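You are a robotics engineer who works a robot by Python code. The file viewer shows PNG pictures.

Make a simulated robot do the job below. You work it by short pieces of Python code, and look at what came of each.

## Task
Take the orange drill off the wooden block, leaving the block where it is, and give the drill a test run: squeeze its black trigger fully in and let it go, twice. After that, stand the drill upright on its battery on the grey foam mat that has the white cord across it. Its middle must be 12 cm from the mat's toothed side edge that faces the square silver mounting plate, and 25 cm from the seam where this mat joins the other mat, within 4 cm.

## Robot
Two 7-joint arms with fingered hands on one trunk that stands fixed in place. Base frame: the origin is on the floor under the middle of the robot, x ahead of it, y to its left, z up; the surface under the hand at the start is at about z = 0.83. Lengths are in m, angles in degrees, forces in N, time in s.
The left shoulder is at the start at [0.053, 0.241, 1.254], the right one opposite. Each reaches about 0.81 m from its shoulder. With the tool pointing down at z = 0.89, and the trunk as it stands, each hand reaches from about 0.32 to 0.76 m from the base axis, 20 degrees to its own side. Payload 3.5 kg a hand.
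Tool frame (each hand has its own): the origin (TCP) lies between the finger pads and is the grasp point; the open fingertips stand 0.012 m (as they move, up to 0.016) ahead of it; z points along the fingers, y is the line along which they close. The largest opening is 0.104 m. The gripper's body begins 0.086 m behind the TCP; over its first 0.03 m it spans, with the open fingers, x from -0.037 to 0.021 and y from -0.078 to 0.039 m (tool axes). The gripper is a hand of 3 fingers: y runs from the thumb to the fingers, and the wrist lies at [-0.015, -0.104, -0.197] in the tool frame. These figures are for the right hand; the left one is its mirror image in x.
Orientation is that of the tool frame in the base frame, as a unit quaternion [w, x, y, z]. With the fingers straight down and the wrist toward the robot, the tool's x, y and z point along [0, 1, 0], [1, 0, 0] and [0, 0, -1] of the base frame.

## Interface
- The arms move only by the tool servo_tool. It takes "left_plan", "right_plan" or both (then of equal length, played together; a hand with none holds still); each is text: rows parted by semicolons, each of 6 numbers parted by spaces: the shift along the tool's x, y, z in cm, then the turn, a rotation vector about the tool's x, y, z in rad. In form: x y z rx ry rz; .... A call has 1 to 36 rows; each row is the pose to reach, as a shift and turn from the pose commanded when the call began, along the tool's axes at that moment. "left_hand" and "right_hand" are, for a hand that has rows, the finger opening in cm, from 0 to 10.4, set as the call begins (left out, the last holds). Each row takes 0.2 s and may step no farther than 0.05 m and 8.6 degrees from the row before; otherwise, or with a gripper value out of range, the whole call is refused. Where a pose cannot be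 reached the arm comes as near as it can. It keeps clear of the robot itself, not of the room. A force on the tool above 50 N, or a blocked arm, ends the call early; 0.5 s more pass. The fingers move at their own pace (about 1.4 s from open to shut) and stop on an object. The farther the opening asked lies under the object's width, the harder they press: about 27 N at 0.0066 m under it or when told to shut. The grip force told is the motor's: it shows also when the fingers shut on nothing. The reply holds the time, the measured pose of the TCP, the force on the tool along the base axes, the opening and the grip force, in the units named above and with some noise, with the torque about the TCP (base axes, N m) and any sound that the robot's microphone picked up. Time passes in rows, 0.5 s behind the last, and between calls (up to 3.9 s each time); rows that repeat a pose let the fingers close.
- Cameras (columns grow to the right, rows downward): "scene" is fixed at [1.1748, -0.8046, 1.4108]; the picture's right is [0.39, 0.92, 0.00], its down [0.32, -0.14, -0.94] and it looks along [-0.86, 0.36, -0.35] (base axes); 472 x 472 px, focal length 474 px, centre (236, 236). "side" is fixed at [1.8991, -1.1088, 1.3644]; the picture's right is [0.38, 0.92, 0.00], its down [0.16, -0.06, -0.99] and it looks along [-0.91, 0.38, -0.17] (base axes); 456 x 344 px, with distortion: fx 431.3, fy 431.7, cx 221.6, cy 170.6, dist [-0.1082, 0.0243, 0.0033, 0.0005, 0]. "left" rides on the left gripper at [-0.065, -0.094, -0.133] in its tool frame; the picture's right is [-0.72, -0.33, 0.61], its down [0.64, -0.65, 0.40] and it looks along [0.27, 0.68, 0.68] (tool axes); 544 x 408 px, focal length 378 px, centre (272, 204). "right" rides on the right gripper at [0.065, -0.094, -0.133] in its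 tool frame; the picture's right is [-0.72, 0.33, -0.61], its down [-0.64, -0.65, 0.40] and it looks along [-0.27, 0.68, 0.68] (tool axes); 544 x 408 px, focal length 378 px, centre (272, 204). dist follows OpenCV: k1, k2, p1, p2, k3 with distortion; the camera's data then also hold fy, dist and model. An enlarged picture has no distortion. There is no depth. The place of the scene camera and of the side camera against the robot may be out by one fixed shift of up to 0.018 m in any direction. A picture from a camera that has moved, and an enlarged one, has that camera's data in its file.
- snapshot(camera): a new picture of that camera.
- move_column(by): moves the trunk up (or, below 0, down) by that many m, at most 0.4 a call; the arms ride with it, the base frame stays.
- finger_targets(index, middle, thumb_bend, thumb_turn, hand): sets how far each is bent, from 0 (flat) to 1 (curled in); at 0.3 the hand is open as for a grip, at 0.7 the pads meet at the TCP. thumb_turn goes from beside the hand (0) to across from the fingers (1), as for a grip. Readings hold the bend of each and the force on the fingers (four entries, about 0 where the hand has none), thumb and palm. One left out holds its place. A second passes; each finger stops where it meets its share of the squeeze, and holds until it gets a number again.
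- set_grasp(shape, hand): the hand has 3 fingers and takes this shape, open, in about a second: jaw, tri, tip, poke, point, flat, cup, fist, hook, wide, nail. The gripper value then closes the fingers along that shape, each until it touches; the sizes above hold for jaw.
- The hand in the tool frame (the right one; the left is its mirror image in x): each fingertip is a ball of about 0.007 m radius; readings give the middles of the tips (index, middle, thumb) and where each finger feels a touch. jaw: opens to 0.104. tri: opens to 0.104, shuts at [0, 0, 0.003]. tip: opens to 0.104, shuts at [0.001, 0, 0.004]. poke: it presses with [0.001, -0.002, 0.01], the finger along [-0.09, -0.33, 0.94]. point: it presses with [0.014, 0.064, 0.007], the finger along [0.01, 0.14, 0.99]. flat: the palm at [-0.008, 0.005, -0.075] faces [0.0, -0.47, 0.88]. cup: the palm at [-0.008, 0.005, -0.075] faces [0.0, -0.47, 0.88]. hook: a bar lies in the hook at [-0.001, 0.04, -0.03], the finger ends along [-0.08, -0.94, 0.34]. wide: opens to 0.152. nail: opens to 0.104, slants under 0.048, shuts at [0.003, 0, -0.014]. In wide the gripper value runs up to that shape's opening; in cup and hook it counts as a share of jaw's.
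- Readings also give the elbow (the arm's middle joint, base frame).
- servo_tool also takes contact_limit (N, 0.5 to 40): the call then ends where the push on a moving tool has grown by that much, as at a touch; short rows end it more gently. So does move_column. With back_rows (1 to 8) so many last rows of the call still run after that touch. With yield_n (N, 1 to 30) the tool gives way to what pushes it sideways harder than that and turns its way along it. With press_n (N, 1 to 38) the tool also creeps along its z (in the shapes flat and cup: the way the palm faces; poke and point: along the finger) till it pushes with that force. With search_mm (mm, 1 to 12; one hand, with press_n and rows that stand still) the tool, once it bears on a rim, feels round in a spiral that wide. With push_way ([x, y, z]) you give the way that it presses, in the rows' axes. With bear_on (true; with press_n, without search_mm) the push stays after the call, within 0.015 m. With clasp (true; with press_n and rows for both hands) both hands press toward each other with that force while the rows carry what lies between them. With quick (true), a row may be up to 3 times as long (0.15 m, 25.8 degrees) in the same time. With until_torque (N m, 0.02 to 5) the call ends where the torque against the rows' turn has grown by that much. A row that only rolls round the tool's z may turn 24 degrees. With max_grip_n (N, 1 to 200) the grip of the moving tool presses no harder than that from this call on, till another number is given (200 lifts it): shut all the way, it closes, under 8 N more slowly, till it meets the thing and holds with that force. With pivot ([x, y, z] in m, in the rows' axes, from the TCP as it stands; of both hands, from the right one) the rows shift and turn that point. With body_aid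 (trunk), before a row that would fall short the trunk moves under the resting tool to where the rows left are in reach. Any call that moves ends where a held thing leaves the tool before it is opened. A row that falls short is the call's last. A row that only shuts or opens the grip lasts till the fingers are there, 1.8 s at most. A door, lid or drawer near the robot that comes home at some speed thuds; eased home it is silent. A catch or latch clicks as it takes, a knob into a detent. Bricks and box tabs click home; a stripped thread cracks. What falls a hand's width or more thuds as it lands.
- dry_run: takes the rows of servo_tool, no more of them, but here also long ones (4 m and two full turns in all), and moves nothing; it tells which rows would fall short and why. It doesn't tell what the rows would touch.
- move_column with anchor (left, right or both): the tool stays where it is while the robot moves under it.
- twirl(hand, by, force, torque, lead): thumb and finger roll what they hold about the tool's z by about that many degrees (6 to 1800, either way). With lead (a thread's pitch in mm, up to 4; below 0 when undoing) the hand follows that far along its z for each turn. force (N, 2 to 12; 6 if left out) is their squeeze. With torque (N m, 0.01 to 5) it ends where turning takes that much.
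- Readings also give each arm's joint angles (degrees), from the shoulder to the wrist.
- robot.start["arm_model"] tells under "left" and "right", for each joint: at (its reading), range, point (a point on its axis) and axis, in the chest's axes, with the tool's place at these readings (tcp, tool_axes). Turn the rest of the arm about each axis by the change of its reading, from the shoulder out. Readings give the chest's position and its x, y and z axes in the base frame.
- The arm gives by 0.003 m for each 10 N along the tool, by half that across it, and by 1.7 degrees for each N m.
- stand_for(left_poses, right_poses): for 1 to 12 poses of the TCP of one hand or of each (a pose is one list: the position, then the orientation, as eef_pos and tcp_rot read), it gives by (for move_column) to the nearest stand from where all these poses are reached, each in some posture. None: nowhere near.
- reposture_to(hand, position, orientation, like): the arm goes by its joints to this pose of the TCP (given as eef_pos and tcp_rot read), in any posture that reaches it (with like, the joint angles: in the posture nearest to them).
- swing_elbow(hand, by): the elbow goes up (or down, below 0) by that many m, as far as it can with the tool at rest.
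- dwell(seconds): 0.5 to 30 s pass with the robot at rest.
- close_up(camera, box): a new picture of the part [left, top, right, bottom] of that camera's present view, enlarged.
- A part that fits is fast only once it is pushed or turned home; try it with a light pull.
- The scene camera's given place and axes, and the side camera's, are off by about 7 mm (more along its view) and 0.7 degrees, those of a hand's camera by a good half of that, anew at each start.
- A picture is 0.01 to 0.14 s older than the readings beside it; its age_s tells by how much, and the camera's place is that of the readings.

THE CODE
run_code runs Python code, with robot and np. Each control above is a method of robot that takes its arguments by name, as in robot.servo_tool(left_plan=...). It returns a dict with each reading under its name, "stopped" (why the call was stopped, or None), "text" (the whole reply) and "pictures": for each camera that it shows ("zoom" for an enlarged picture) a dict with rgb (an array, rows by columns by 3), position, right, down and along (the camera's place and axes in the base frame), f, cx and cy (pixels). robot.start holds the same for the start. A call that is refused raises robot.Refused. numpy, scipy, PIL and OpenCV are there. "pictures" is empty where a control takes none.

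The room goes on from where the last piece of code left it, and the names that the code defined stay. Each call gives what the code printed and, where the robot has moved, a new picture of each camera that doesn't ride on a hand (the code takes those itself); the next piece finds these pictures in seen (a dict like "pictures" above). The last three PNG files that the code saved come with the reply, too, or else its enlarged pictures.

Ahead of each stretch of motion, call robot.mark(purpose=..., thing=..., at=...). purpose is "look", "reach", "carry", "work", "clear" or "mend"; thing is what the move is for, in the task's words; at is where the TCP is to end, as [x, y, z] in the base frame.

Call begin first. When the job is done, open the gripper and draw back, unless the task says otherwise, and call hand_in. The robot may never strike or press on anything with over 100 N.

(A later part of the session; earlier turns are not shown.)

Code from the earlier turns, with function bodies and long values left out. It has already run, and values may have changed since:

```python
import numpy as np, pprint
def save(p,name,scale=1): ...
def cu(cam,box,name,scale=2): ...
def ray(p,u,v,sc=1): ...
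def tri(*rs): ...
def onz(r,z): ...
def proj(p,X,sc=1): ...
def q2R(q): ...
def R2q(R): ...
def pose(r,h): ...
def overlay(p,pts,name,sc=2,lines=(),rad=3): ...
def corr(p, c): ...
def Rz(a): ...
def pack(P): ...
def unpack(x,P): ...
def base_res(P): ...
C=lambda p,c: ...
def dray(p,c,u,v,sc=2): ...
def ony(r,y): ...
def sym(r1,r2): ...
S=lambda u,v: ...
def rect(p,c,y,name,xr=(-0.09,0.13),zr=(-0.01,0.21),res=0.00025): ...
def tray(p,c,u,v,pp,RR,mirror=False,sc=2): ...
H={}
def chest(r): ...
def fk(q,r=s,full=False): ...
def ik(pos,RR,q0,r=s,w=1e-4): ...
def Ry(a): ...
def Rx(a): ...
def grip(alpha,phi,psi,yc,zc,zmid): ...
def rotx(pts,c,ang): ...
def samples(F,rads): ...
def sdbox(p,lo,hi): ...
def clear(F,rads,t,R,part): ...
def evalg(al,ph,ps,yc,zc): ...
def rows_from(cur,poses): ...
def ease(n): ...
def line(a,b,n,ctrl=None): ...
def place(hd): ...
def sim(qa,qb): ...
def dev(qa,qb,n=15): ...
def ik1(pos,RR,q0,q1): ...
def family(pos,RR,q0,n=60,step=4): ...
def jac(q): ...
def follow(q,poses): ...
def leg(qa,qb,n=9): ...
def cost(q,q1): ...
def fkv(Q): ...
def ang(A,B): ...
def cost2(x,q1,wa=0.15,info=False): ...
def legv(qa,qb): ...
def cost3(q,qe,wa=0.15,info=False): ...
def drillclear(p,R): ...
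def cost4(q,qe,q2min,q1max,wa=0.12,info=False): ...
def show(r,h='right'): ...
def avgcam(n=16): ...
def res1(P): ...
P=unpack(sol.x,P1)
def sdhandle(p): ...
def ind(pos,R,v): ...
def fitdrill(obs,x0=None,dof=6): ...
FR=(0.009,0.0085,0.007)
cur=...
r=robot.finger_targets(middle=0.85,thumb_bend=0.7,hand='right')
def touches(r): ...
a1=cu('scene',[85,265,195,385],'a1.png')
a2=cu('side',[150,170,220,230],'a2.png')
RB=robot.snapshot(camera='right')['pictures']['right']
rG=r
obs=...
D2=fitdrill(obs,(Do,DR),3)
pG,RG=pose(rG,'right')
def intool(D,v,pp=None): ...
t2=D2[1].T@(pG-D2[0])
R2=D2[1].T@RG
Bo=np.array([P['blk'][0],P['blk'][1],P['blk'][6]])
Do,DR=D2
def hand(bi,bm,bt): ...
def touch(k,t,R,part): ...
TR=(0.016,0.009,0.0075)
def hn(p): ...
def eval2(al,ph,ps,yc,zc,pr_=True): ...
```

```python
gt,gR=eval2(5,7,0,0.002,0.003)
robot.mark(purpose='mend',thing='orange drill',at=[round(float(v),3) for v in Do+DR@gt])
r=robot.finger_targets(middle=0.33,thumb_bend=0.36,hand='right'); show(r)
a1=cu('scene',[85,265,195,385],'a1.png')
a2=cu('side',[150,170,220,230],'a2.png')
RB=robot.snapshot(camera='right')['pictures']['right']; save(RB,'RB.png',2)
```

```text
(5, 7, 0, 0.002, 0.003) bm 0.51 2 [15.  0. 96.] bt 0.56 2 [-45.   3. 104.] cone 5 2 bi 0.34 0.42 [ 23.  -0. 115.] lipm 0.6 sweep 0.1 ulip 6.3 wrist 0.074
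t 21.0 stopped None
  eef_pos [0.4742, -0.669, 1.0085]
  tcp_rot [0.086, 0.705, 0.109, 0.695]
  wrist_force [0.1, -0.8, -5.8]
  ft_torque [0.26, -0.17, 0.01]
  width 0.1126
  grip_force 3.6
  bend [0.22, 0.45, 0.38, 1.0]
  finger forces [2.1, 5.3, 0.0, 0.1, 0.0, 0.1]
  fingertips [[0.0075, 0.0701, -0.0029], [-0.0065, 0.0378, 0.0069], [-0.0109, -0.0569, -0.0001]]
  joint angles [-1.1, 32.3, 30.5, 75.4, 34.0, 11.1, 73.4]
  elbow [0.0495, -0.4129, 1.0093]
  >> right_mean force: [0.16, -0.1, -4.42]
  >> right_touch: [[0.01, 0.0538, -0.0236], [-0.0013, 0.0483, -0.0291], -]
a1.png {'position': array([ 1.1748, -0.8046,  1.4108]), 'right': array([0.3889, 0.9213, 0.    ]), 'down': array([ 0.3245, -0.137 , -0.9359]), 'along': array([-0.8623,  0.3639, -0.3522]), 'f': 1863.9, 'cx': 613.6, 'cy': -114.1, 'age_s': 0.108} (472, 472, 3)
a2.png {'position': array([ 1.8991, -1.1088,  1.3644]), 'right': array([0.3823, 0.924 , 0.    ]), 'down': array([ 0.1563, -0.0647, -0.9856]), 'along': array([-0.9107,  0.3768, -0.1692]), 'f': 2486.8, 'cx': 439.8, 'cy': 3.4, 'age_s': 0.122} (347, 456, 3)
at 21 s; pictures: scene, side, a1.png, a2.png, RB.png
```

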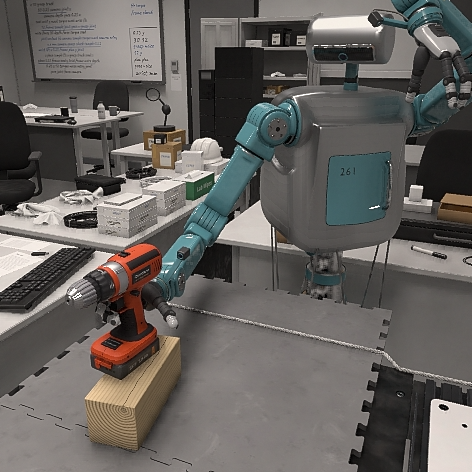

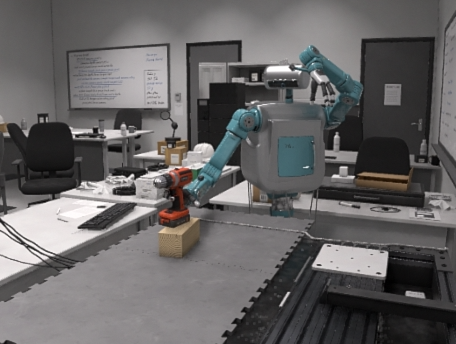

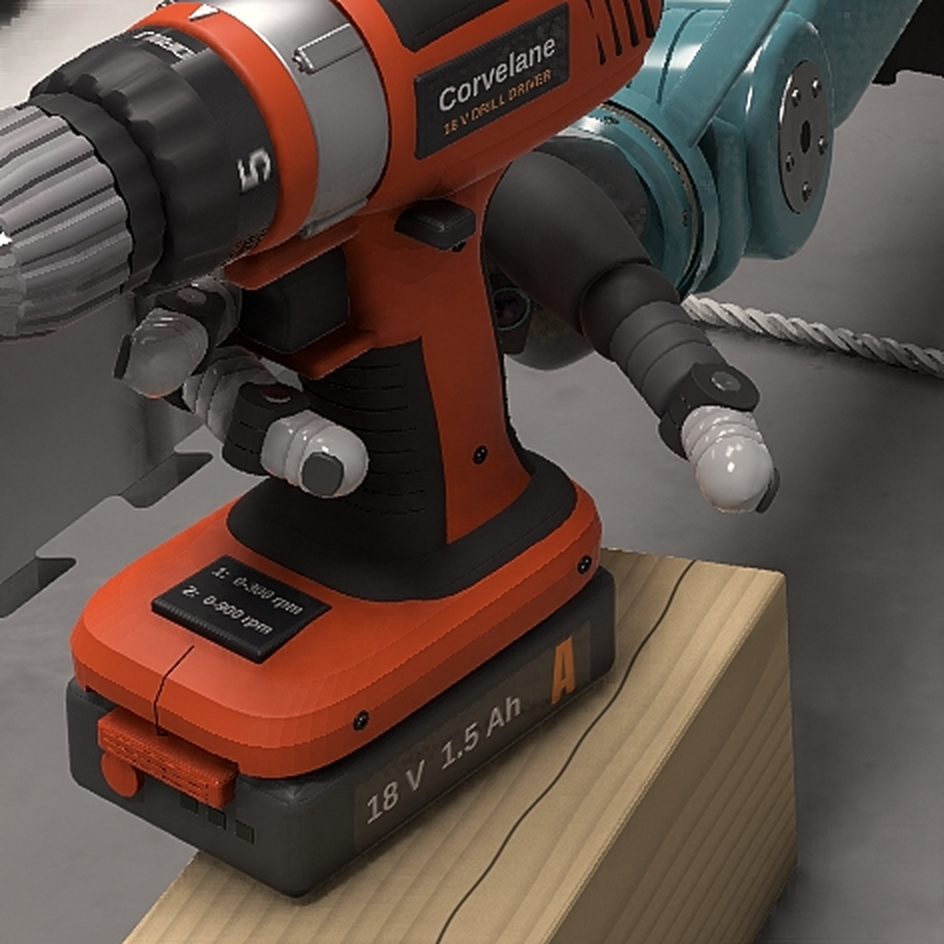

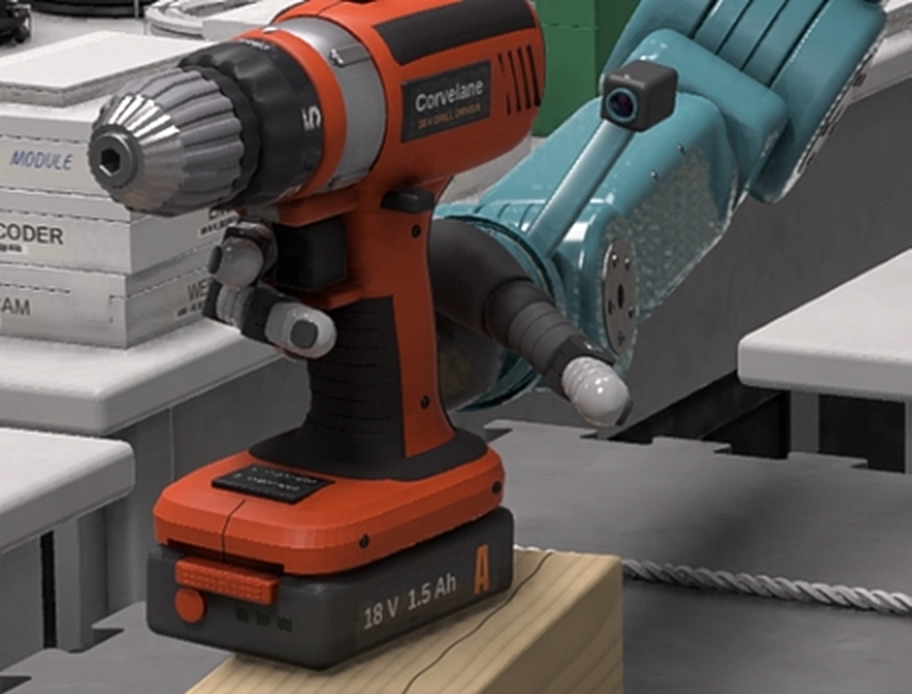

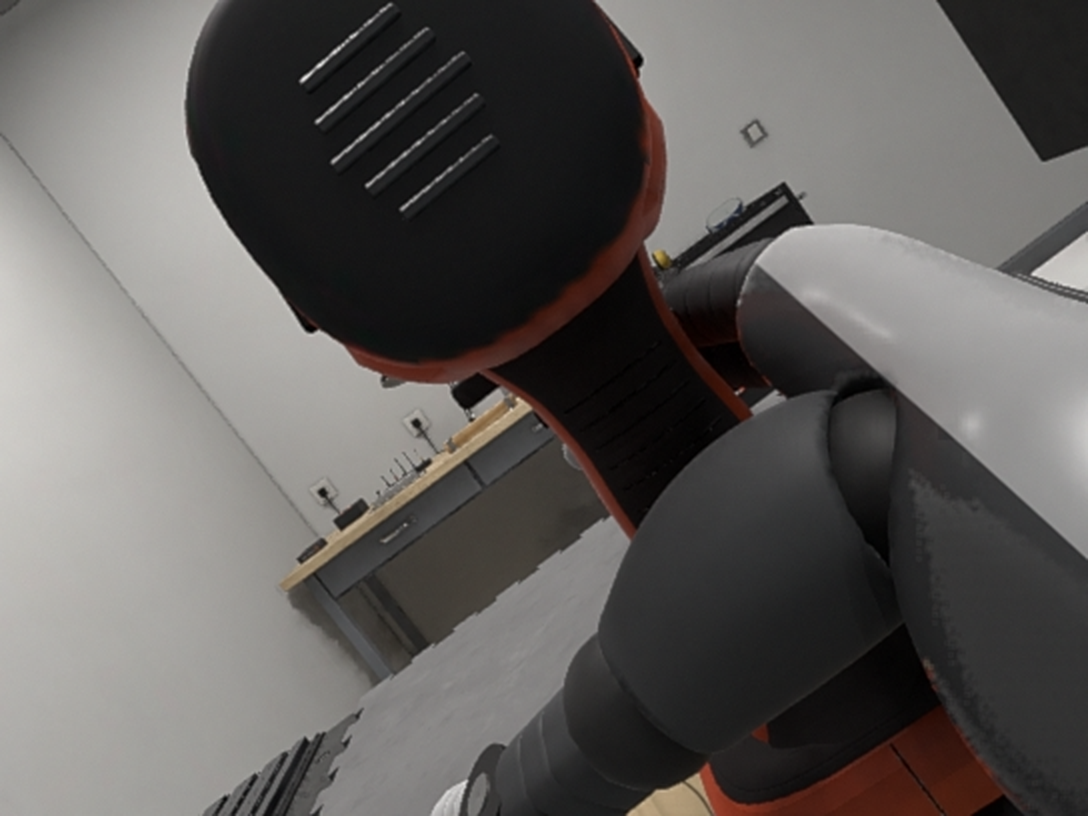

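```python
rO=r
rr=robot.snapshot(camera='scene'); print(rr['text']); print({k:v for k,v in rr.items() if k not in('pictures','text')})
obs=[(a1,'scene','br',(584,564),1.5),(a1,'scene','bf',(361,721),1.5),(a1,'scene','s2',(480,455),2),(a1,'scene','lip',(319,380),3),
(a2,'side','s1',(415,231),2),(a2,'side','s2',(424,401),2),(a2,'side','bf',(363,542),1.5),(a2,'side','br',(497,488),1.5),(a2,'side','chuck',(111,161),2)]
D3=fitdrill(obs,(Do,DR),3);D3b=fitdrill(obs,(Do,DR),6)
print('on block',Rz(P['blk'][2]).T@(D3[0]-Bo))
pO,RO=pose(rO,'right')
for t in rO['right_touch'][:2]: print('touch',(pO+RO@t-D3b[0])@D3b[1])
print('tips',(pO+np.array(rO['right_fingertips'])@RO.T-D3b[0])@D3b[1])
c1=cu('scene',[85,265,195,385],'c1.png')
c2=cu('side',[160,185,200,215],'c2.png')
```

```text
taken
{'stopped': None, 'taken': ''}
res [ 2.8 -0.5  7.9  0.4 -1.3  1.3 -4.4  1.1 -4.1  0.2 -1.3  0.9 -0.  -1.1
 -0.9 -0.6 -7.6 -1.3] sd [0.0003 0.0002 0.0046]
origin [ 0.4419 -0.6966  0.9142] ypr [-52.31   0.     0.  ]
res [ 0.9 -0.5  3.2  0.8  0.2  0.1 -1.4  1.2  1.6  0.  -0.1 -0.3 -3.5  0.1
 -2.3 -0.3 -0.7 -1.4] sd [0.0009 0.0003 0.0005 0.0034 0.0067 0.005 ]
origin [ 0.4382 -0.6983  0.9163] ypr [-53.28   0.47  -3.95]
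on block [-0.0112 -0.0236  0.0836]
touch [ 0.024  -0.0087  0.1169]
touch [ 0.019  -0.0113  0.1043]
tips [[ 0.0492 -0.0013  0.1192]
 [ 0.0325  0.0236  0.0983]
 [-0.0453  0.0709  0.0709]]
c1.png {'position': array([ 1.1748, -0.8046,  1.4108]), 'right': array([0.3889, 0.9213, 0.    ]), 'down': array([ 0.3245, -0.137 , -0.9359]), 'along': array([-0.8623,  0.3639, -0.3522]), 'f': 1863.9, 'cx': 613.6, 'cy': -114.1, 'age_s': 0.109} (472, 472, 3)
c2.png {'position': array([ 1.8991, -1.1088,  1.3644]), 'right': array([0.3823, 0.924 , 0.    ]), 'down': array([ 0.1563, -0.0647, -0.9856]), 'along': array([-0.9107,  0.3768, -0.1692]), 'f': 4893.9, 'cx': 701.4, 'cy': -160.4, 'age_s': 0.122} (347, 456, 3)
at 21 s; pictures: c1.png, c2.png
```

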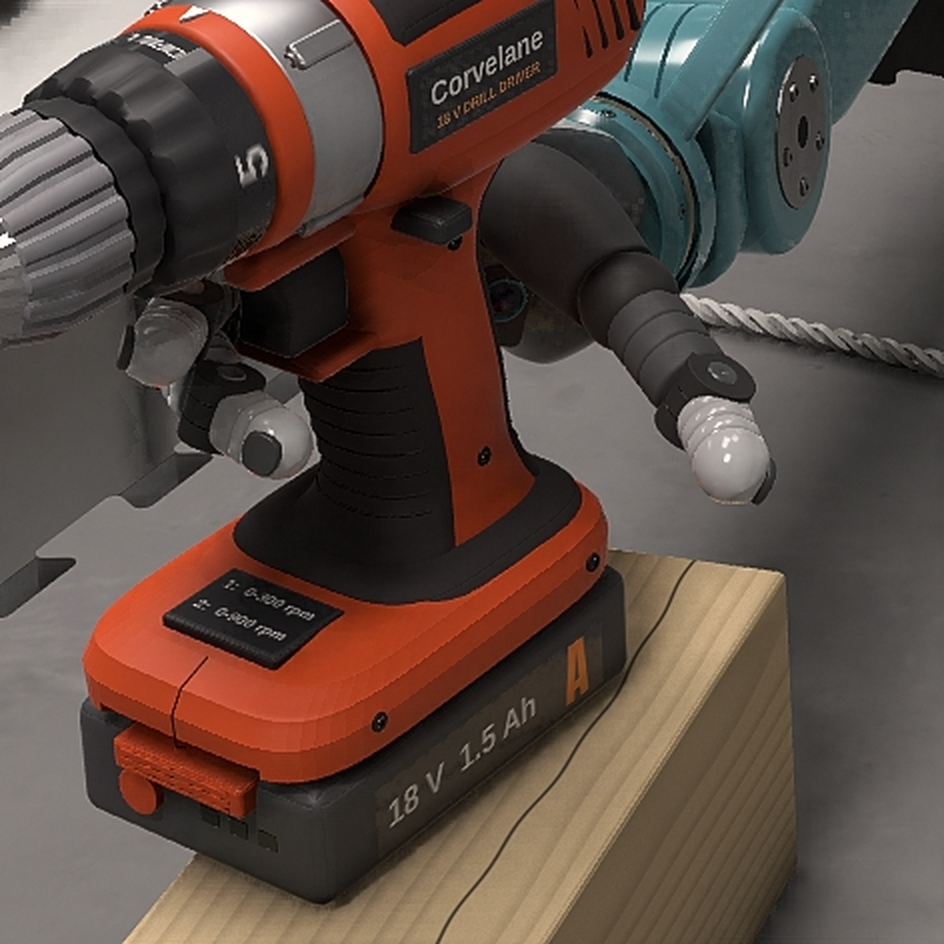

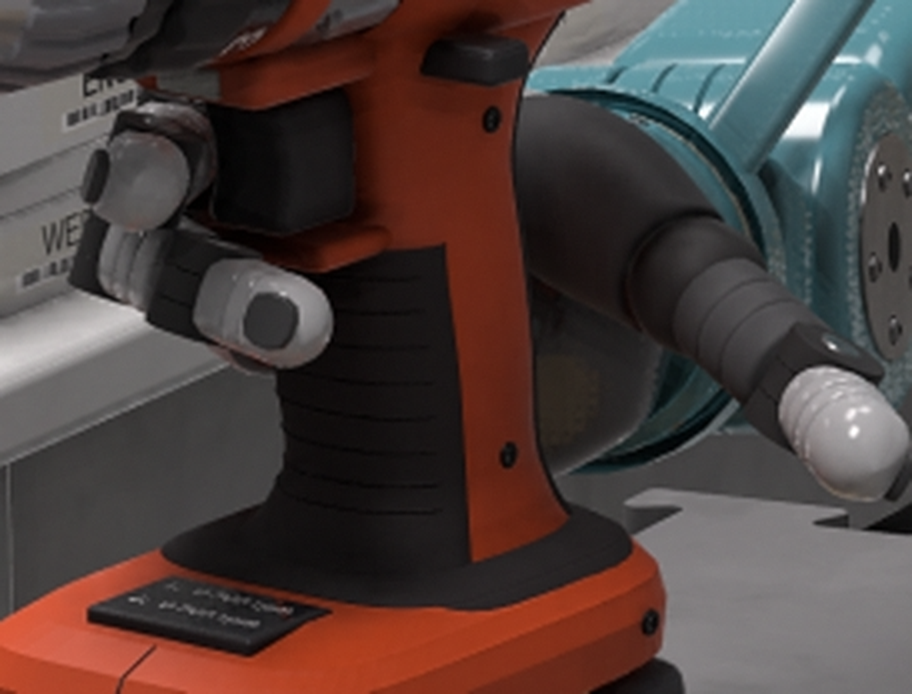

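```python
r=robot.dwell(seconds=0.5); show(r); rO=r
c1=cu('scene',[60,250,190,385],'c1.png')
c2=cu('side',[150,170,220,230],'c2.png')
RB=robot.snapshot(camera='right')['pictures']['right']; save(RB,'RB.png',2)
```

```text
t 21.7 stopped None
  eef_pos [0.4734, -0.6689, 1.0103]
  tcp_rot [0.09, 0.707, 0.113, 0.692]
  wrist_force [-0.5, 0.3, 0.1]
  ft_torque [-0.01, 0.0, 0.02]
  width 0.1197
  grip_force 0.0
  bend [0.15, 0.33, 0.38, 1.0]
  finger forces [0.0, 0.0, 0.0, 0.0, 0.1, 0.1]
  fingertips [[0.0076, 0.0782, -0.0068], [-0.0096, 0.0551, 0.0037], [-0.0111, -0.0551, -0.0003]]
  joint angles [-1.2, 32.4, 30.6, 75.6, 33.7, 11.0, 73.1]
  elbow [0.0489, -0.4138, 1.0074]
  >> right_mean force: [0.01, -0.63, -0.11]
c1.png {'position': array([ 1.1748, -0.8046,  1.4108]), 'right': array([0.3889, 0.9213, 0.    ]), 'down': array([ 0.3245, -0.137 , -0.9359]), 'along': array([-0.8623,  0.3639, -0.3522]), 'f': 1656.8, 'cx': 624.1, 'cy': -48.9, 'age_s': 0.121} (472, 472, 3)
c2.png {'position': array([ 1.8991, -1.1088,  1.3644]), 'right': array([0.3823, 0.924 , 0.    ]), 'down': array([ 0.1563, -0.0647, -0.9856]), 'along': array([-0.9107,  0.3768, -0.1692]), 'f': 2486.8, 'cx': 439.8, 'cy': 3.4, 'age_s': 0.1} (347, 456, 3)
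at 22 s; pictures: scene, side, c1.png, c2.png, RB.png
```

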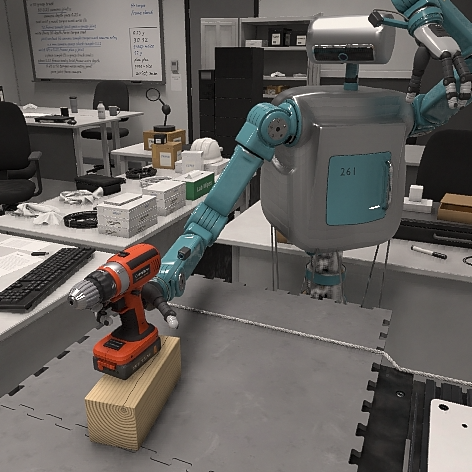

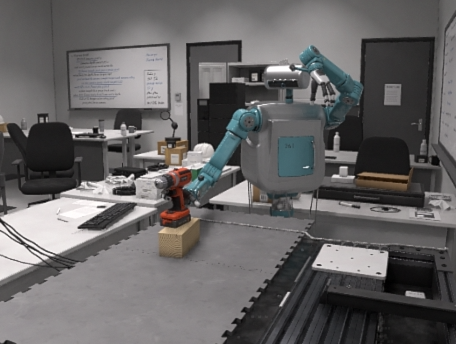

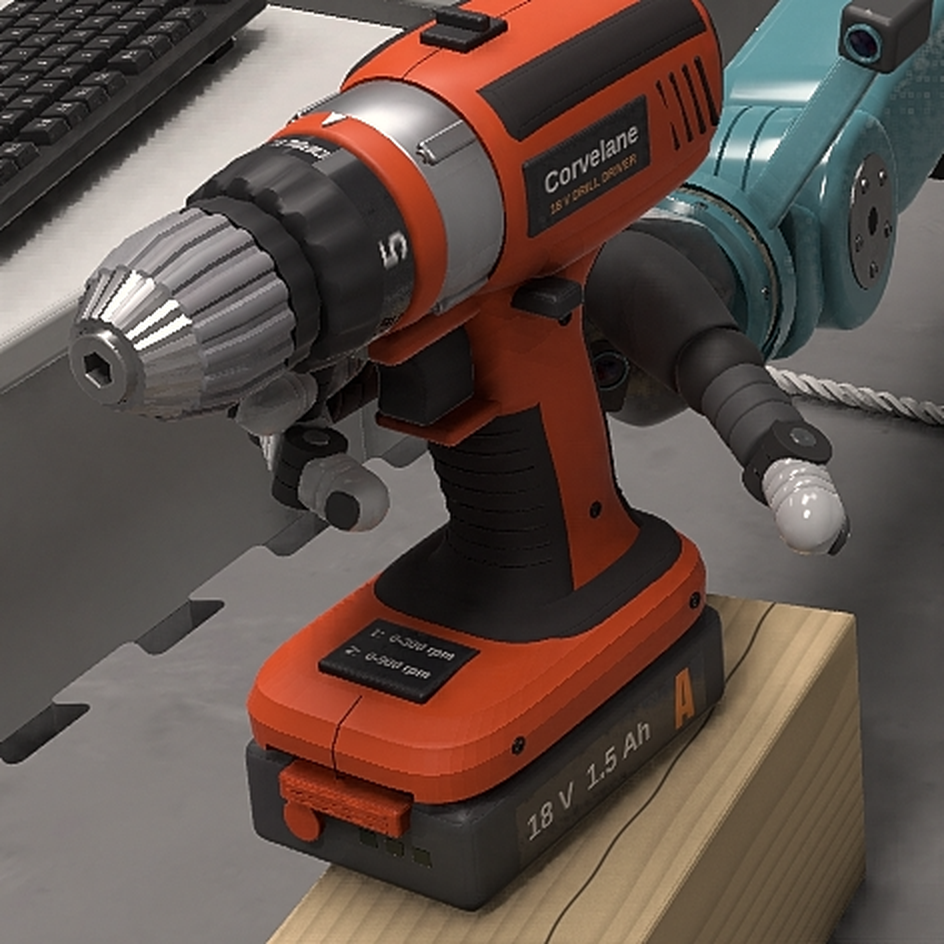

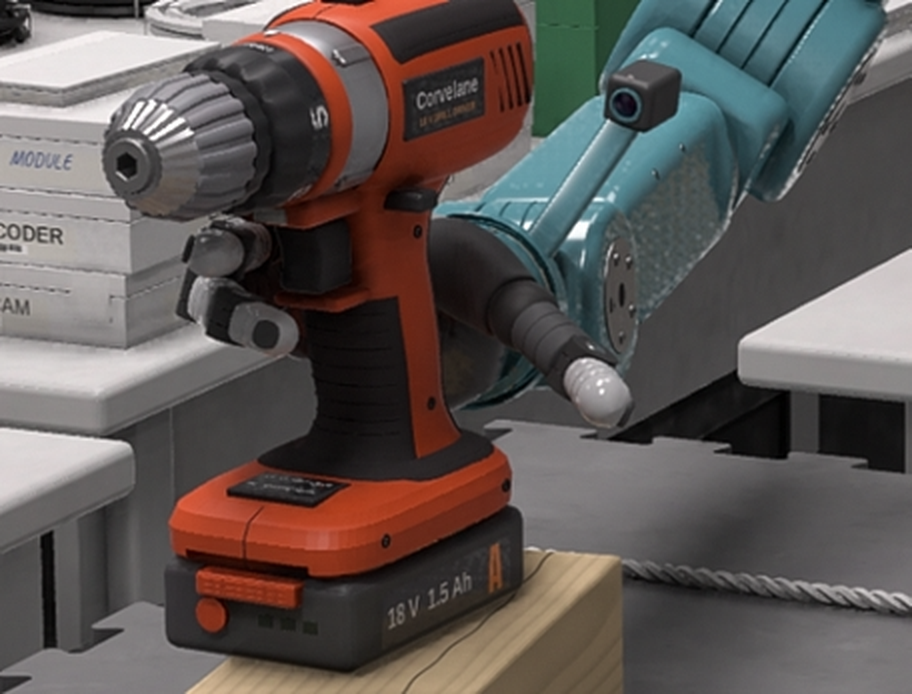

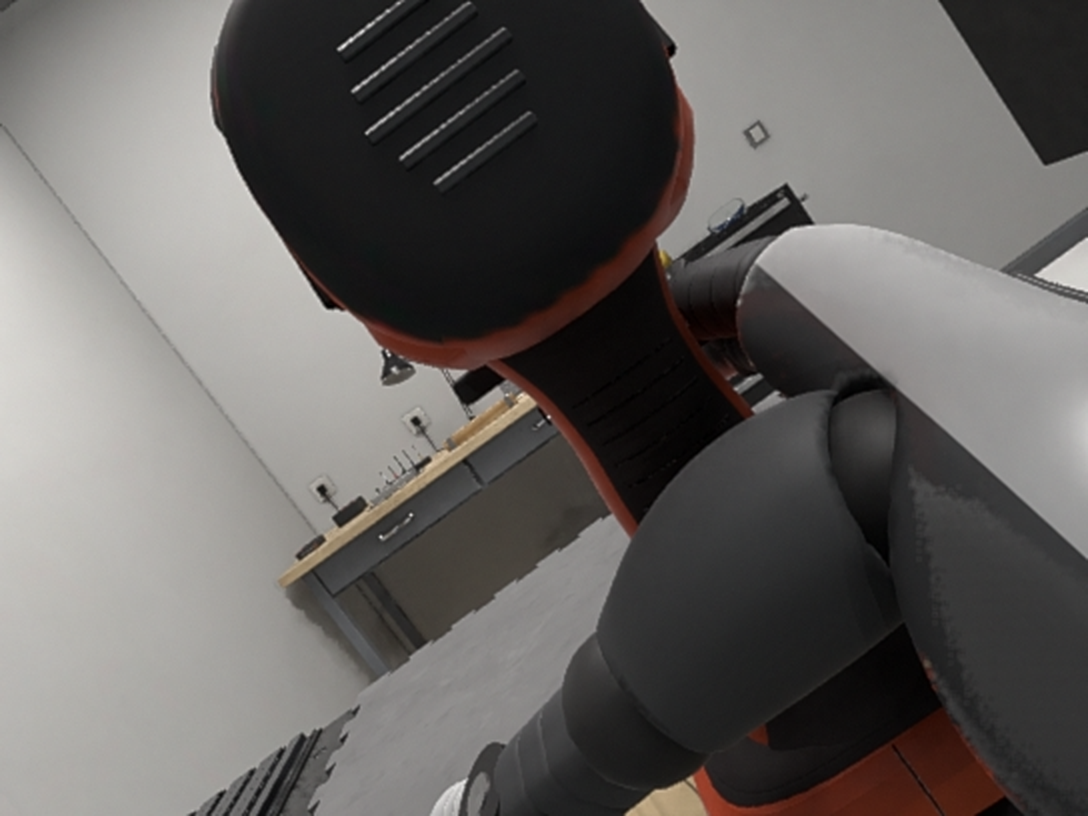

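```python
obs=[(c1,'scene','br',(695,601),1.5),(c1,'scene','bf',(518,746),1.5),(c1,'scene','s2',(595,510),2),(c1,'scene','lip',(450,445),3),(c1,'scene','chuck',(97,369),2),
(c2,'side','s1',(418,232),2),(c2,'side','s2',(431,404),2),(c2,'side','bf',(385,541),1.5),(c2,'side','br',(506,485),1.5),(c2,'side','chuck',(126,166),2)]
D3=fitdrill(obs,(Do,DR),3);D3b=fitdrill(obs,(Do,DR),6)
print('on block',Rz(P['blk'][2]).T@(D3[0]-Bo))
print('blk corner',proj(C(c1,'scene'),Bo+Rz(P['blk'][2])@np.array([-P['blk'][3]/2,P['blk'][4]/2,P['blk'][5]]),2),'seen (856,613)')
Do,DR=D3
gt,gR=eval2(6,7,-1,0.002,0.003)
G2p=Do+DR@gt;G2R=DR@gR; print(G2p,cur[0],np.degrees(ang(G2R,cur[1])))
q,e=ik(G2p,G2R,np.array(rO['right_joint angles']),rO);print(q.round(0),e)
def hclear(p,R,bi,bm,bt):
    t=DR.T@(p-Do);Rr_=DR.T@R;I,M,T=hand(bi,bm,bt)
    Pm=[np.array([0,0.02,-0.085]),np.array([0,-0.03,-0.11])]
    o={}
    for n,F,rad in (('I',I,FR),('M',M,FR),('T',T,TR),('P',Pm,(0.013,))):
        o[n]=min((round(1e3*float(clear(F,rad,t,Rr_,k)[0]),1),k) for k in ('trig','lip','ulip','sw','handle'))
    return o
for name,ctrl in [('straight',None),('bulge',(cur[0]+G2p)/2+DR@np.array([0.003,-0.01,-0.003]))]:
    print(name)
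    for p,R in [cur]+line(cur,(G2p,G2R),8,ctrl=ctrl): print(hclear(p,R,0.17,0.33,0.36))
print(robot.dry_run(right_plan=rows_from(cur,line(cur,(G2p,G2R),8)+line((G2p,G2R),(G2p+[0,0,0.04],G2R),1)+line((G2p+[0,0,0.04],G2R),place(-70),8,ctrl=np.array([0.53,-0.4,1.07]))))['text'])
```

```text
res [-0.9  0.5 -0.4  0.6 -0.   0.4  0.2  1.   0.5 -1.2  0.1 -0.4  0.4 -0.8
  0.1 -0.3 -0.   0.4  0.6 -2.4] sd [0.0003 0.0002 0.0037]
origin [ 0.4442 -0.6934  0.9142] ypr [-48.95   0.     0.  ]
res [-0.4 -0.6  0.1  0.   0.2 -0.1  0.2  1.  -0.   0.1 -0.2  0.1  0.4 -0.5
  0.1  0.4  0.1  0.5 -0.2 -0.7] sd [0.0009 0.0003 0.0004 0.0029 0.0054 0.0049]
origin [ 0.4427 -0.6927  0.9136] ypr [-49.07   0.28   0.05]
on block [-0.0112 -0.0196  0.0836]
blk corner [854.4416 616.1919] seen (856,613)
(6, 7, -1, 0.002, 0.003) bm 0.51 2 [15. -0. 96.] bt 0.56 2 [-44.   3. 104.] cone 1 4 bi 0.34 0.42 [ 23.  -1. 115.] lipm 1.0 sweep 0.1 ulip 6.2 wrist 0.071
[ 0.4295 -0.6809  1.0181] [ 0.4741 -0.6688  1.0104] 34.814502408661696
[ -1.  63.  -3.  40.  17.  55. 138.] 0.00023534273614106692
straight
{'I': (0.1, 'ulip'), 'M': (7.8, 'lip'), 'T': (11.5, 'handle'), 'P': (13.3, 'handle')}
{'I': (2.0, 'ulip'), 'M': (10.0, 'lip'), 'T': (9.5, 'handle'), 'P': (17.5, 'handle')}
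{'I': (4.7, 'ulip'), 'M': (12.7, 'lip'), 'T': (8.2, 'handle'), 'P': (23.7, 'handle')}
{'I': (7.7, 'ulip'), 'M': (15.1, 'trig'), 'T': (8.7, 'handle'), 'P': (30.9, 'handle')}
{'I': (10.5, 'ulip'), 'M': (16.4, 'trig'), 'T': (11.4, 'handle'), 'P': (38.5, 'handle')}
{'I': (12.8, 'ulip'), 'M': (15.3, 'trig'), 'T': (15.3, 'handle'), 'P': (45.2, 'sw')}
{'I': (14.4, 'ulip'), 'M': (13.6, 'trig'), 'T': (17.7, 'handle'), 'P': (50.7, 'sw')}
{'I': (14.7, 'ulip'), 'M': (11.9, 'trig'), 'T': (20.7, 'handle'), 'P': (55.2, 'sw')}
{'I': (14.7, 'ulip'), 'M': (10.6, 'trig'), 'T': (23.5, 'handle'), 'P': (58.2, 'sw')}
bulge
{'I': (0.1, 'ulip'), 'M': (7.8, 'lip'), 'T': (11.5, 'handle'), 'P': (13.3, 'handle')}
{'I': (3.6, 'ulip'), 'M': (11.4, 'lip'), 'T': (8.5, 'handle'), 'P': (18.8, 'handle')}
{'I': (8.2, 'ulip'), 'M': (15.5, 'lip'), 'T': (6.6, 'handle'), 'P': (26.6, 'handle')}
{'I': (12.6, 'ulip'), 'M': (18.8, 'lip'), 'T': (7.5, 'handle'), 'P': (35.2, 'handle')}
{'I': (15.9, 'ulip'), 'M': (18.6, 'trig'), 'T': (11.3, 'handle'), 'P': (43.3, 'handle')}
{'I': (17.7, 'ulip'), 'M': (17.2, 'trig'), 'T': (13.4, 'handle'), 'P': (49.7, 'sw')}
{'I': (17.4, 'ulip'), 'M': (14.9, 'trig'), 'T': (16.8, 'handle'), 'P': (54.1, 'sw')}
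{'I': (16.1, 'ulip'), 'M': (12.5, 'trig'), 'T': (20.5, 'handle'), 'P': (56.8, 'sw')}
{'I': (14.7, 'ulip'), 'M': (10.6, 'trig'), 'T': (23.5, 'handle'), 'P': (58.2, 'sw')}
every row is in reach
right fingertips at the last pose, as now bent (base frame): [[0.53, -0.444, 0.952], [0.536, -0.421, 0.931], [0.507, -0.316, 0.917]]
at 22 s; pictures: scene, side
```

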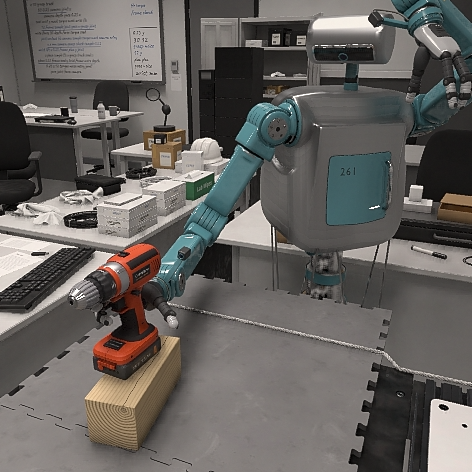

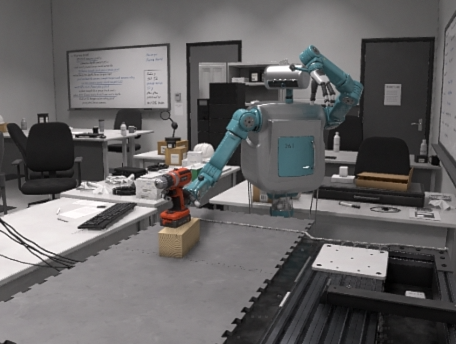

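```python
robot.mark(purpose='mend',thing='orange drill',at=[round(float(v),3) for v in G2p])
tgt=(G2p+np.array([0,0,-0.001]),G2R)
pth=line(cur,tgt,9,ctrl=(cur[0]+G2p)/2+DR@np.array([0.002,-0.006,-0.003]))
r=robot.servo_tool(right_plan=rows_from(cur,pth),contact_limit=4); show(r); rH=r
if r['stopped'] is None: cur=tgt
print(cur[0],np.degrees(ang(pose(r,'right')[1],cur[1])))
print(ind(*pose(r,'right'),r['right_fingertips']))
c1=cu('scene',[60,250,190,385],'c1.png')
c2=cu('side',[150,170,220,230],'c2.png')
RB=robot.snapshot(camera='right')['pictures']['right']; save(RB,'RB.png',2)
```

```text
t 24.2 stopped None
  eef_pos [0.4286, -0.6802, 1.0169]
  tcp_rot [-0.177, 0.651, 0.248, 0.695]
  wrist_force [-0.1, 0.8, -0.6]
  ft_torque [-0.01, -0.02, -0.05]
  width 0.1112
  grip_force 0.0
  bend [0.19, 0.33, 0.36, 1.0]
  finger forces [0.1, 0.1, 0.0, 0.1, 0.0, 0.0]
  fingertips [[0.0081, 0.0749, -0.0049], [-0.011, 0.0553, 0.004], [-0.0111, -0.051, 0.0015]]
  joint angles [-0.3, 65.7, -12.0, 40.2, 27.5, 56.1, 134.3]
  elbow [0.0677, -0.512, 1.1228]
  >> right joints allow a turn about the tool's z of: [40.0, -10.0]
[ 0.4295 -0.6809  1.0171] 0.3026462044199795
[[ 0.0523 -0.016   0.1192]
 [ 0.0361 -0.0048  0.0982]
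 [-0.0691  0.0039  0.0859]]
c1.png {'position': array([ 1.1748, -0.8046,  1.4108]), 'right': array([0.3889, 0.9213, 0.    ]), 'down': array([ 0.3245, -0.137 , -0.9359]), 'along': array([-0.8623,  0.3639, -0.3522]), 'f': 1656.8, 'cx': 624.1, 'cy': -48.9, 'age_s': 0.118} (472, 472, 3)
c2.png {'position': array([ 1.8991, -1.1088,  1.3644]), 'right': array([0.3823, 0.924 , 0.    ]), 'down': array([ 0.1563, -0.0647, -0.9856]), 'along': array([-0.9107,  0.3768, -0.1692]), 'f': 2486.8, 'cx': 439.8, 'cy': 3.4, 'age_s': 0.131} (347, 456, 3)
at 24 s; pictures: scene, side, c1.png, c2.png, RB.png
```

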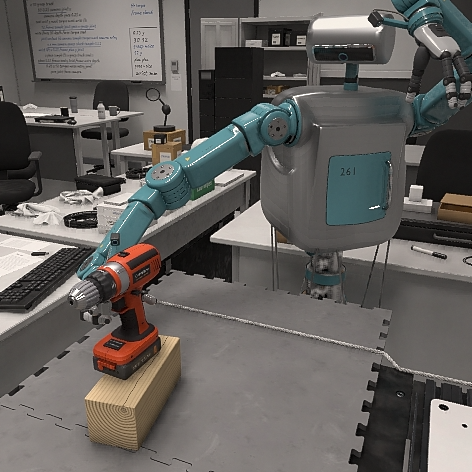

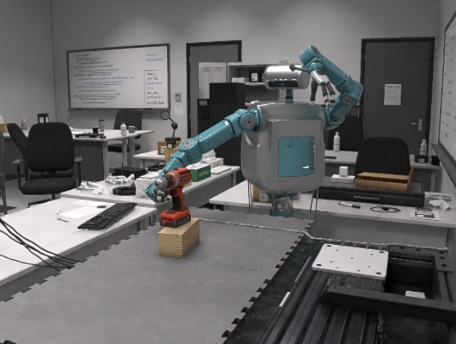

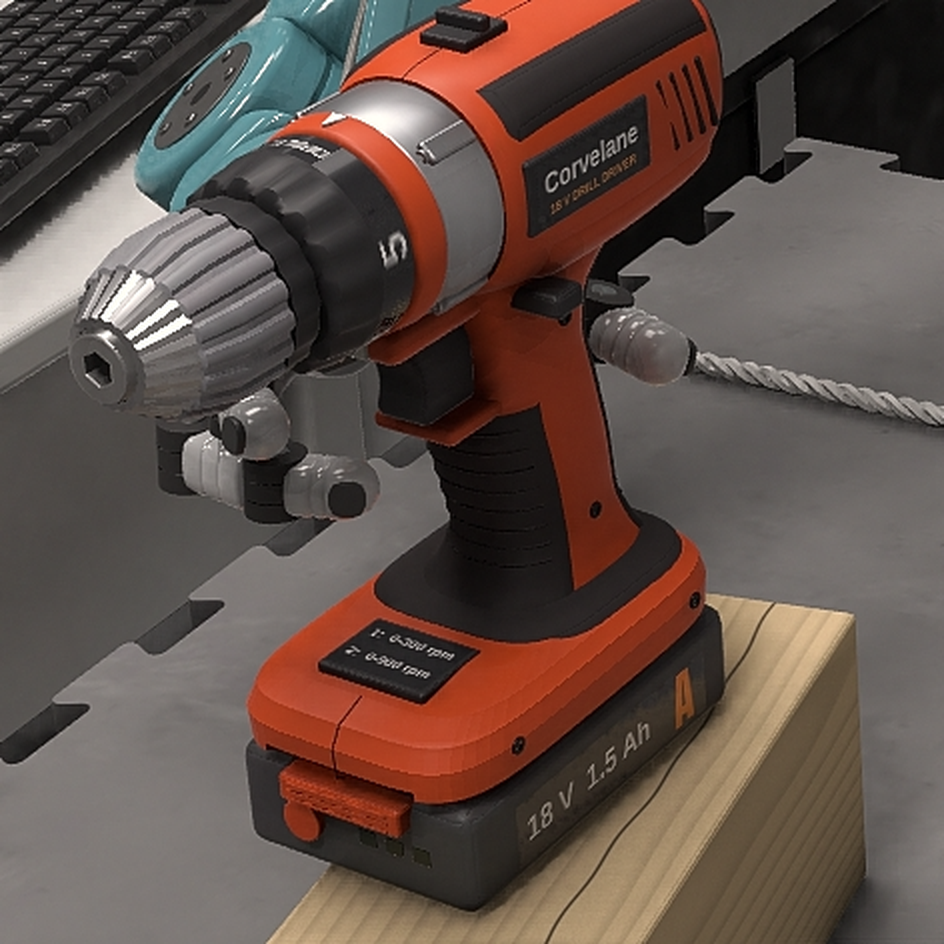

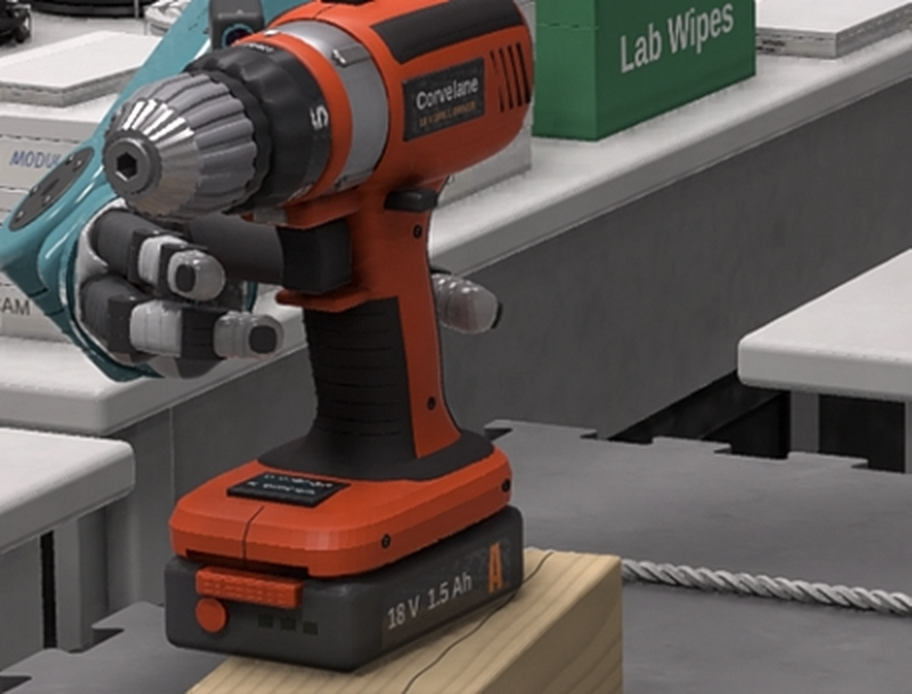

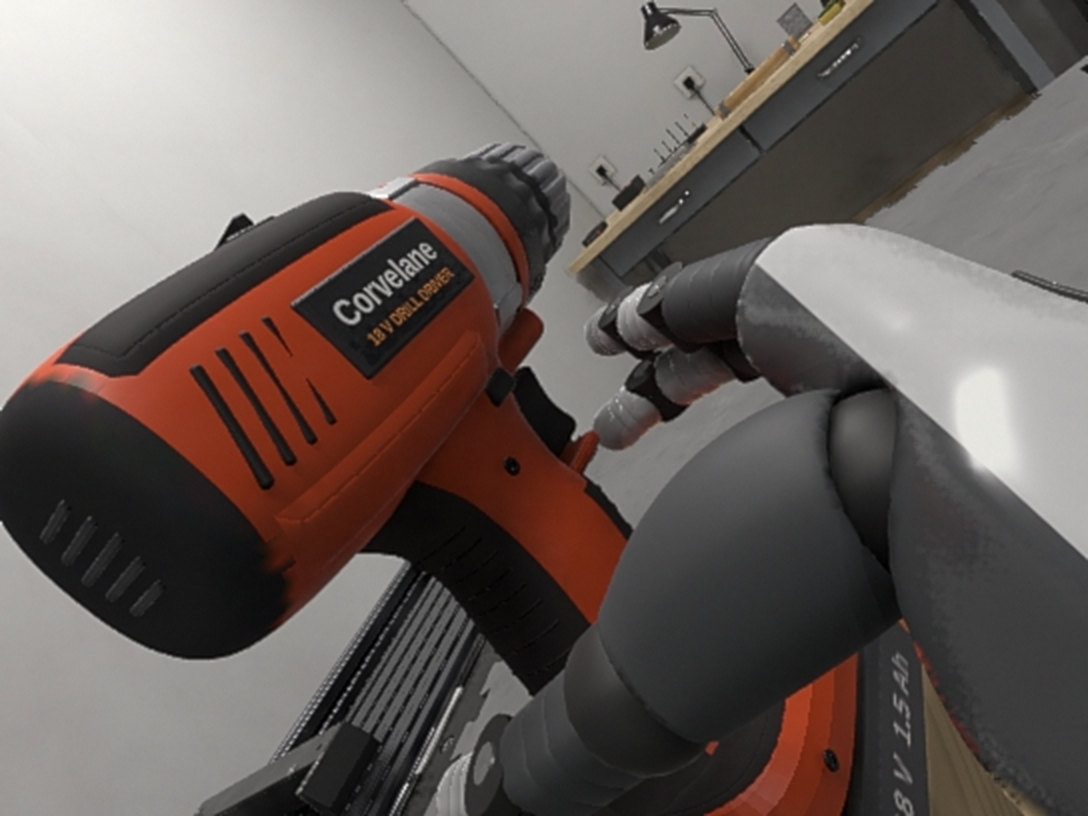

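```python
obs2=obs+[(RB,'right','s1R',(513,466),2),(RB,'right','brR',(831,760),2.5)]
D4=fitdrill(obs2,(Do,DR),3);D4b=fitdrill(obs2,(Do,DR),6)
Do,DR=D4
pH,RH=pose(rH,'right');tH=pH+np.array(rH['right_fingertips'])@RH.T
print(proj(C(c1,'scene'),tH,2),proj(C(c2,'side'),tH,2))
t_=DR.T@(cur[0]-Do);R_=DR.T@cur[1];print(t_,gt)
for k,part in ((1,'handle'),(2,'handle'),(0,'trig'),(0,'trigin')): print(k,part,touch(k,t_,R_,part))
r=robot.finger_targets(middle=0.47,thumb_bend=0.49,thumb_turn=0.96,hand='right'); show(r)
print(ind(*pose(r,'right'),r['right_fingertips']))
c1=cu('scene',[95,280,165,350],'c1.png')
c2=cu('side',[155,185,200,219],'c2.png')
b2=cu('right',[220,170,340,260],'b2.png')
```

```text
res [ 0.   0.4 -0.3  0.2  0.7  0.2  0.5  0.8  0.2 -1.9  0.6 -0.5  0.9 -0.9
  0.1 -0.5  0.7  0.4  0.2 -2.6  0.6 -2.8  0.3 -0.5] sd [0.0003 0.0002 0.0031]
origin [ 0.444  -0.693   0.9142] ypr [-49.28   0.     0.  ]
res [ 0.1 -0.2 -0.5  0.3  0.8 -0.1  0.6  1.   0.2  0.   0.7 -0.1  0.9 -0.7
 -0.3  0.5  0.5  0.5  0.  -1.   0.6 -2.2  0.9  0.8] sd [0.0006 0.0002 0.0002 0.0024 0.0042 0.0035]
origin [ 0.4427 -0.6928  0.9139] ypr [-49.43   0.34  -0.32]
[[260.4465 426.5291]
 [355.3675 486.6035]
 [659.6598 351.51  ]] [[202.4951 275.6135]
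 [265.7297 336.2911]
 [473.6706 307.7692]]
[-0.0187 -0.0031  0.1029] [-0.0191 -0.003   0.1039]
1 handle (np.float64(0.515625), (np.float64(-3.0591268579628975e-05), 2, array([ 0.0145, -0.0004,  0.0952])))
2 handle (np.float64(0.5568750000000001), (np.float64(-5.2810139040247554e-05), 2, array([-0.0446,  0.0029,  0.1034])))
0 trig (np.float64(0.348125), (np.float64(-6.277411997542524e-05), 2, array([ 0.0313, -0.0084,  0.1156])))
0 trigin (np.float64(0.42437500000000006), (np.float64(-3.31773422541223e-05), 2, array([ 0.0218, -0.0087,  0.1147])))
t 25.2 stopped None
  eef_pos [0.4288, -0.6803, 1.017]
  tcp_rot [-0.174, 0.653, 0.247, 0.695]
  wrist_force [0.0, 0.4, -0.1]
  ft_torque [-0.05, -0.01, 0.01]
  width 0.0955
  grip_force 0.1
  bend [0.19, 0.47, 0.48, 0.96]
  finger forces [0.0, 0.0, 0.1, 0.1, 0.1, 0.1]
  fingertips [[0.0081, 0.0749, -0.0049], [-0.0116, 0.0375, 0.0036], [0.0063, -0.0358, 0.0028]]
  joint angles [-0.4, 65.7, -11.9, 40.3, 27.5, 55.9, 134.2]
  elbow [0.0677, -0.512, 1.1228]
  >> right_mean force: [-0.33, -0.26, -0.01]
[[ 0.0529 -0.0161  0.1194]
 [ 0.0192 -0.0035  0.0957]
 [-0.0554  0.0033  0.105 ]]
c1.png {'position': array([ 1.1748, -0.8046,  1.4108]), 'right': array([0.3889, 0.9213, 0.    ]), 'down': array([ 0.3245, -0.137 , -0.9359]), 'along': array([-0.8623,  0.3639, -0.3522]), 'f': 3195.2, 'cx': 950.7, 'cy': -296.7, 'age_s': 0.125} (472, 472, 3)
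c2.png {'position': array([ 1.8991, -1.1088,  1.3644]), 'right': array([0.3823, 0.924 , 0.    ]), 'down': array([ 0.1563, -0.0647, -0.9856]), 'along': array([-0.9107,  0.3768, -0.1692]), 'f': 4351.2, 'cx': 674.1, 'cy': -143.9, 'age_s': 0.105} (347, 456, 3)
b2.png {'position': array([ 0.2619, -0.6748,  1.0671]), 'right': array([-0.2524, -0.6741, -0.6942]), 'down': array([ 0.0188,  0.7138, -0.7002]), 'along': array([ 0.9675, -0.1897, -0.1674]), 'f': 1713.2, 'cx': 235.7, 'cy': 154.1, 'age_s': 0.118} (408, 544, 3)
at 25 s; pictures: scene, side, c1.png, c2.png, b2.png
```

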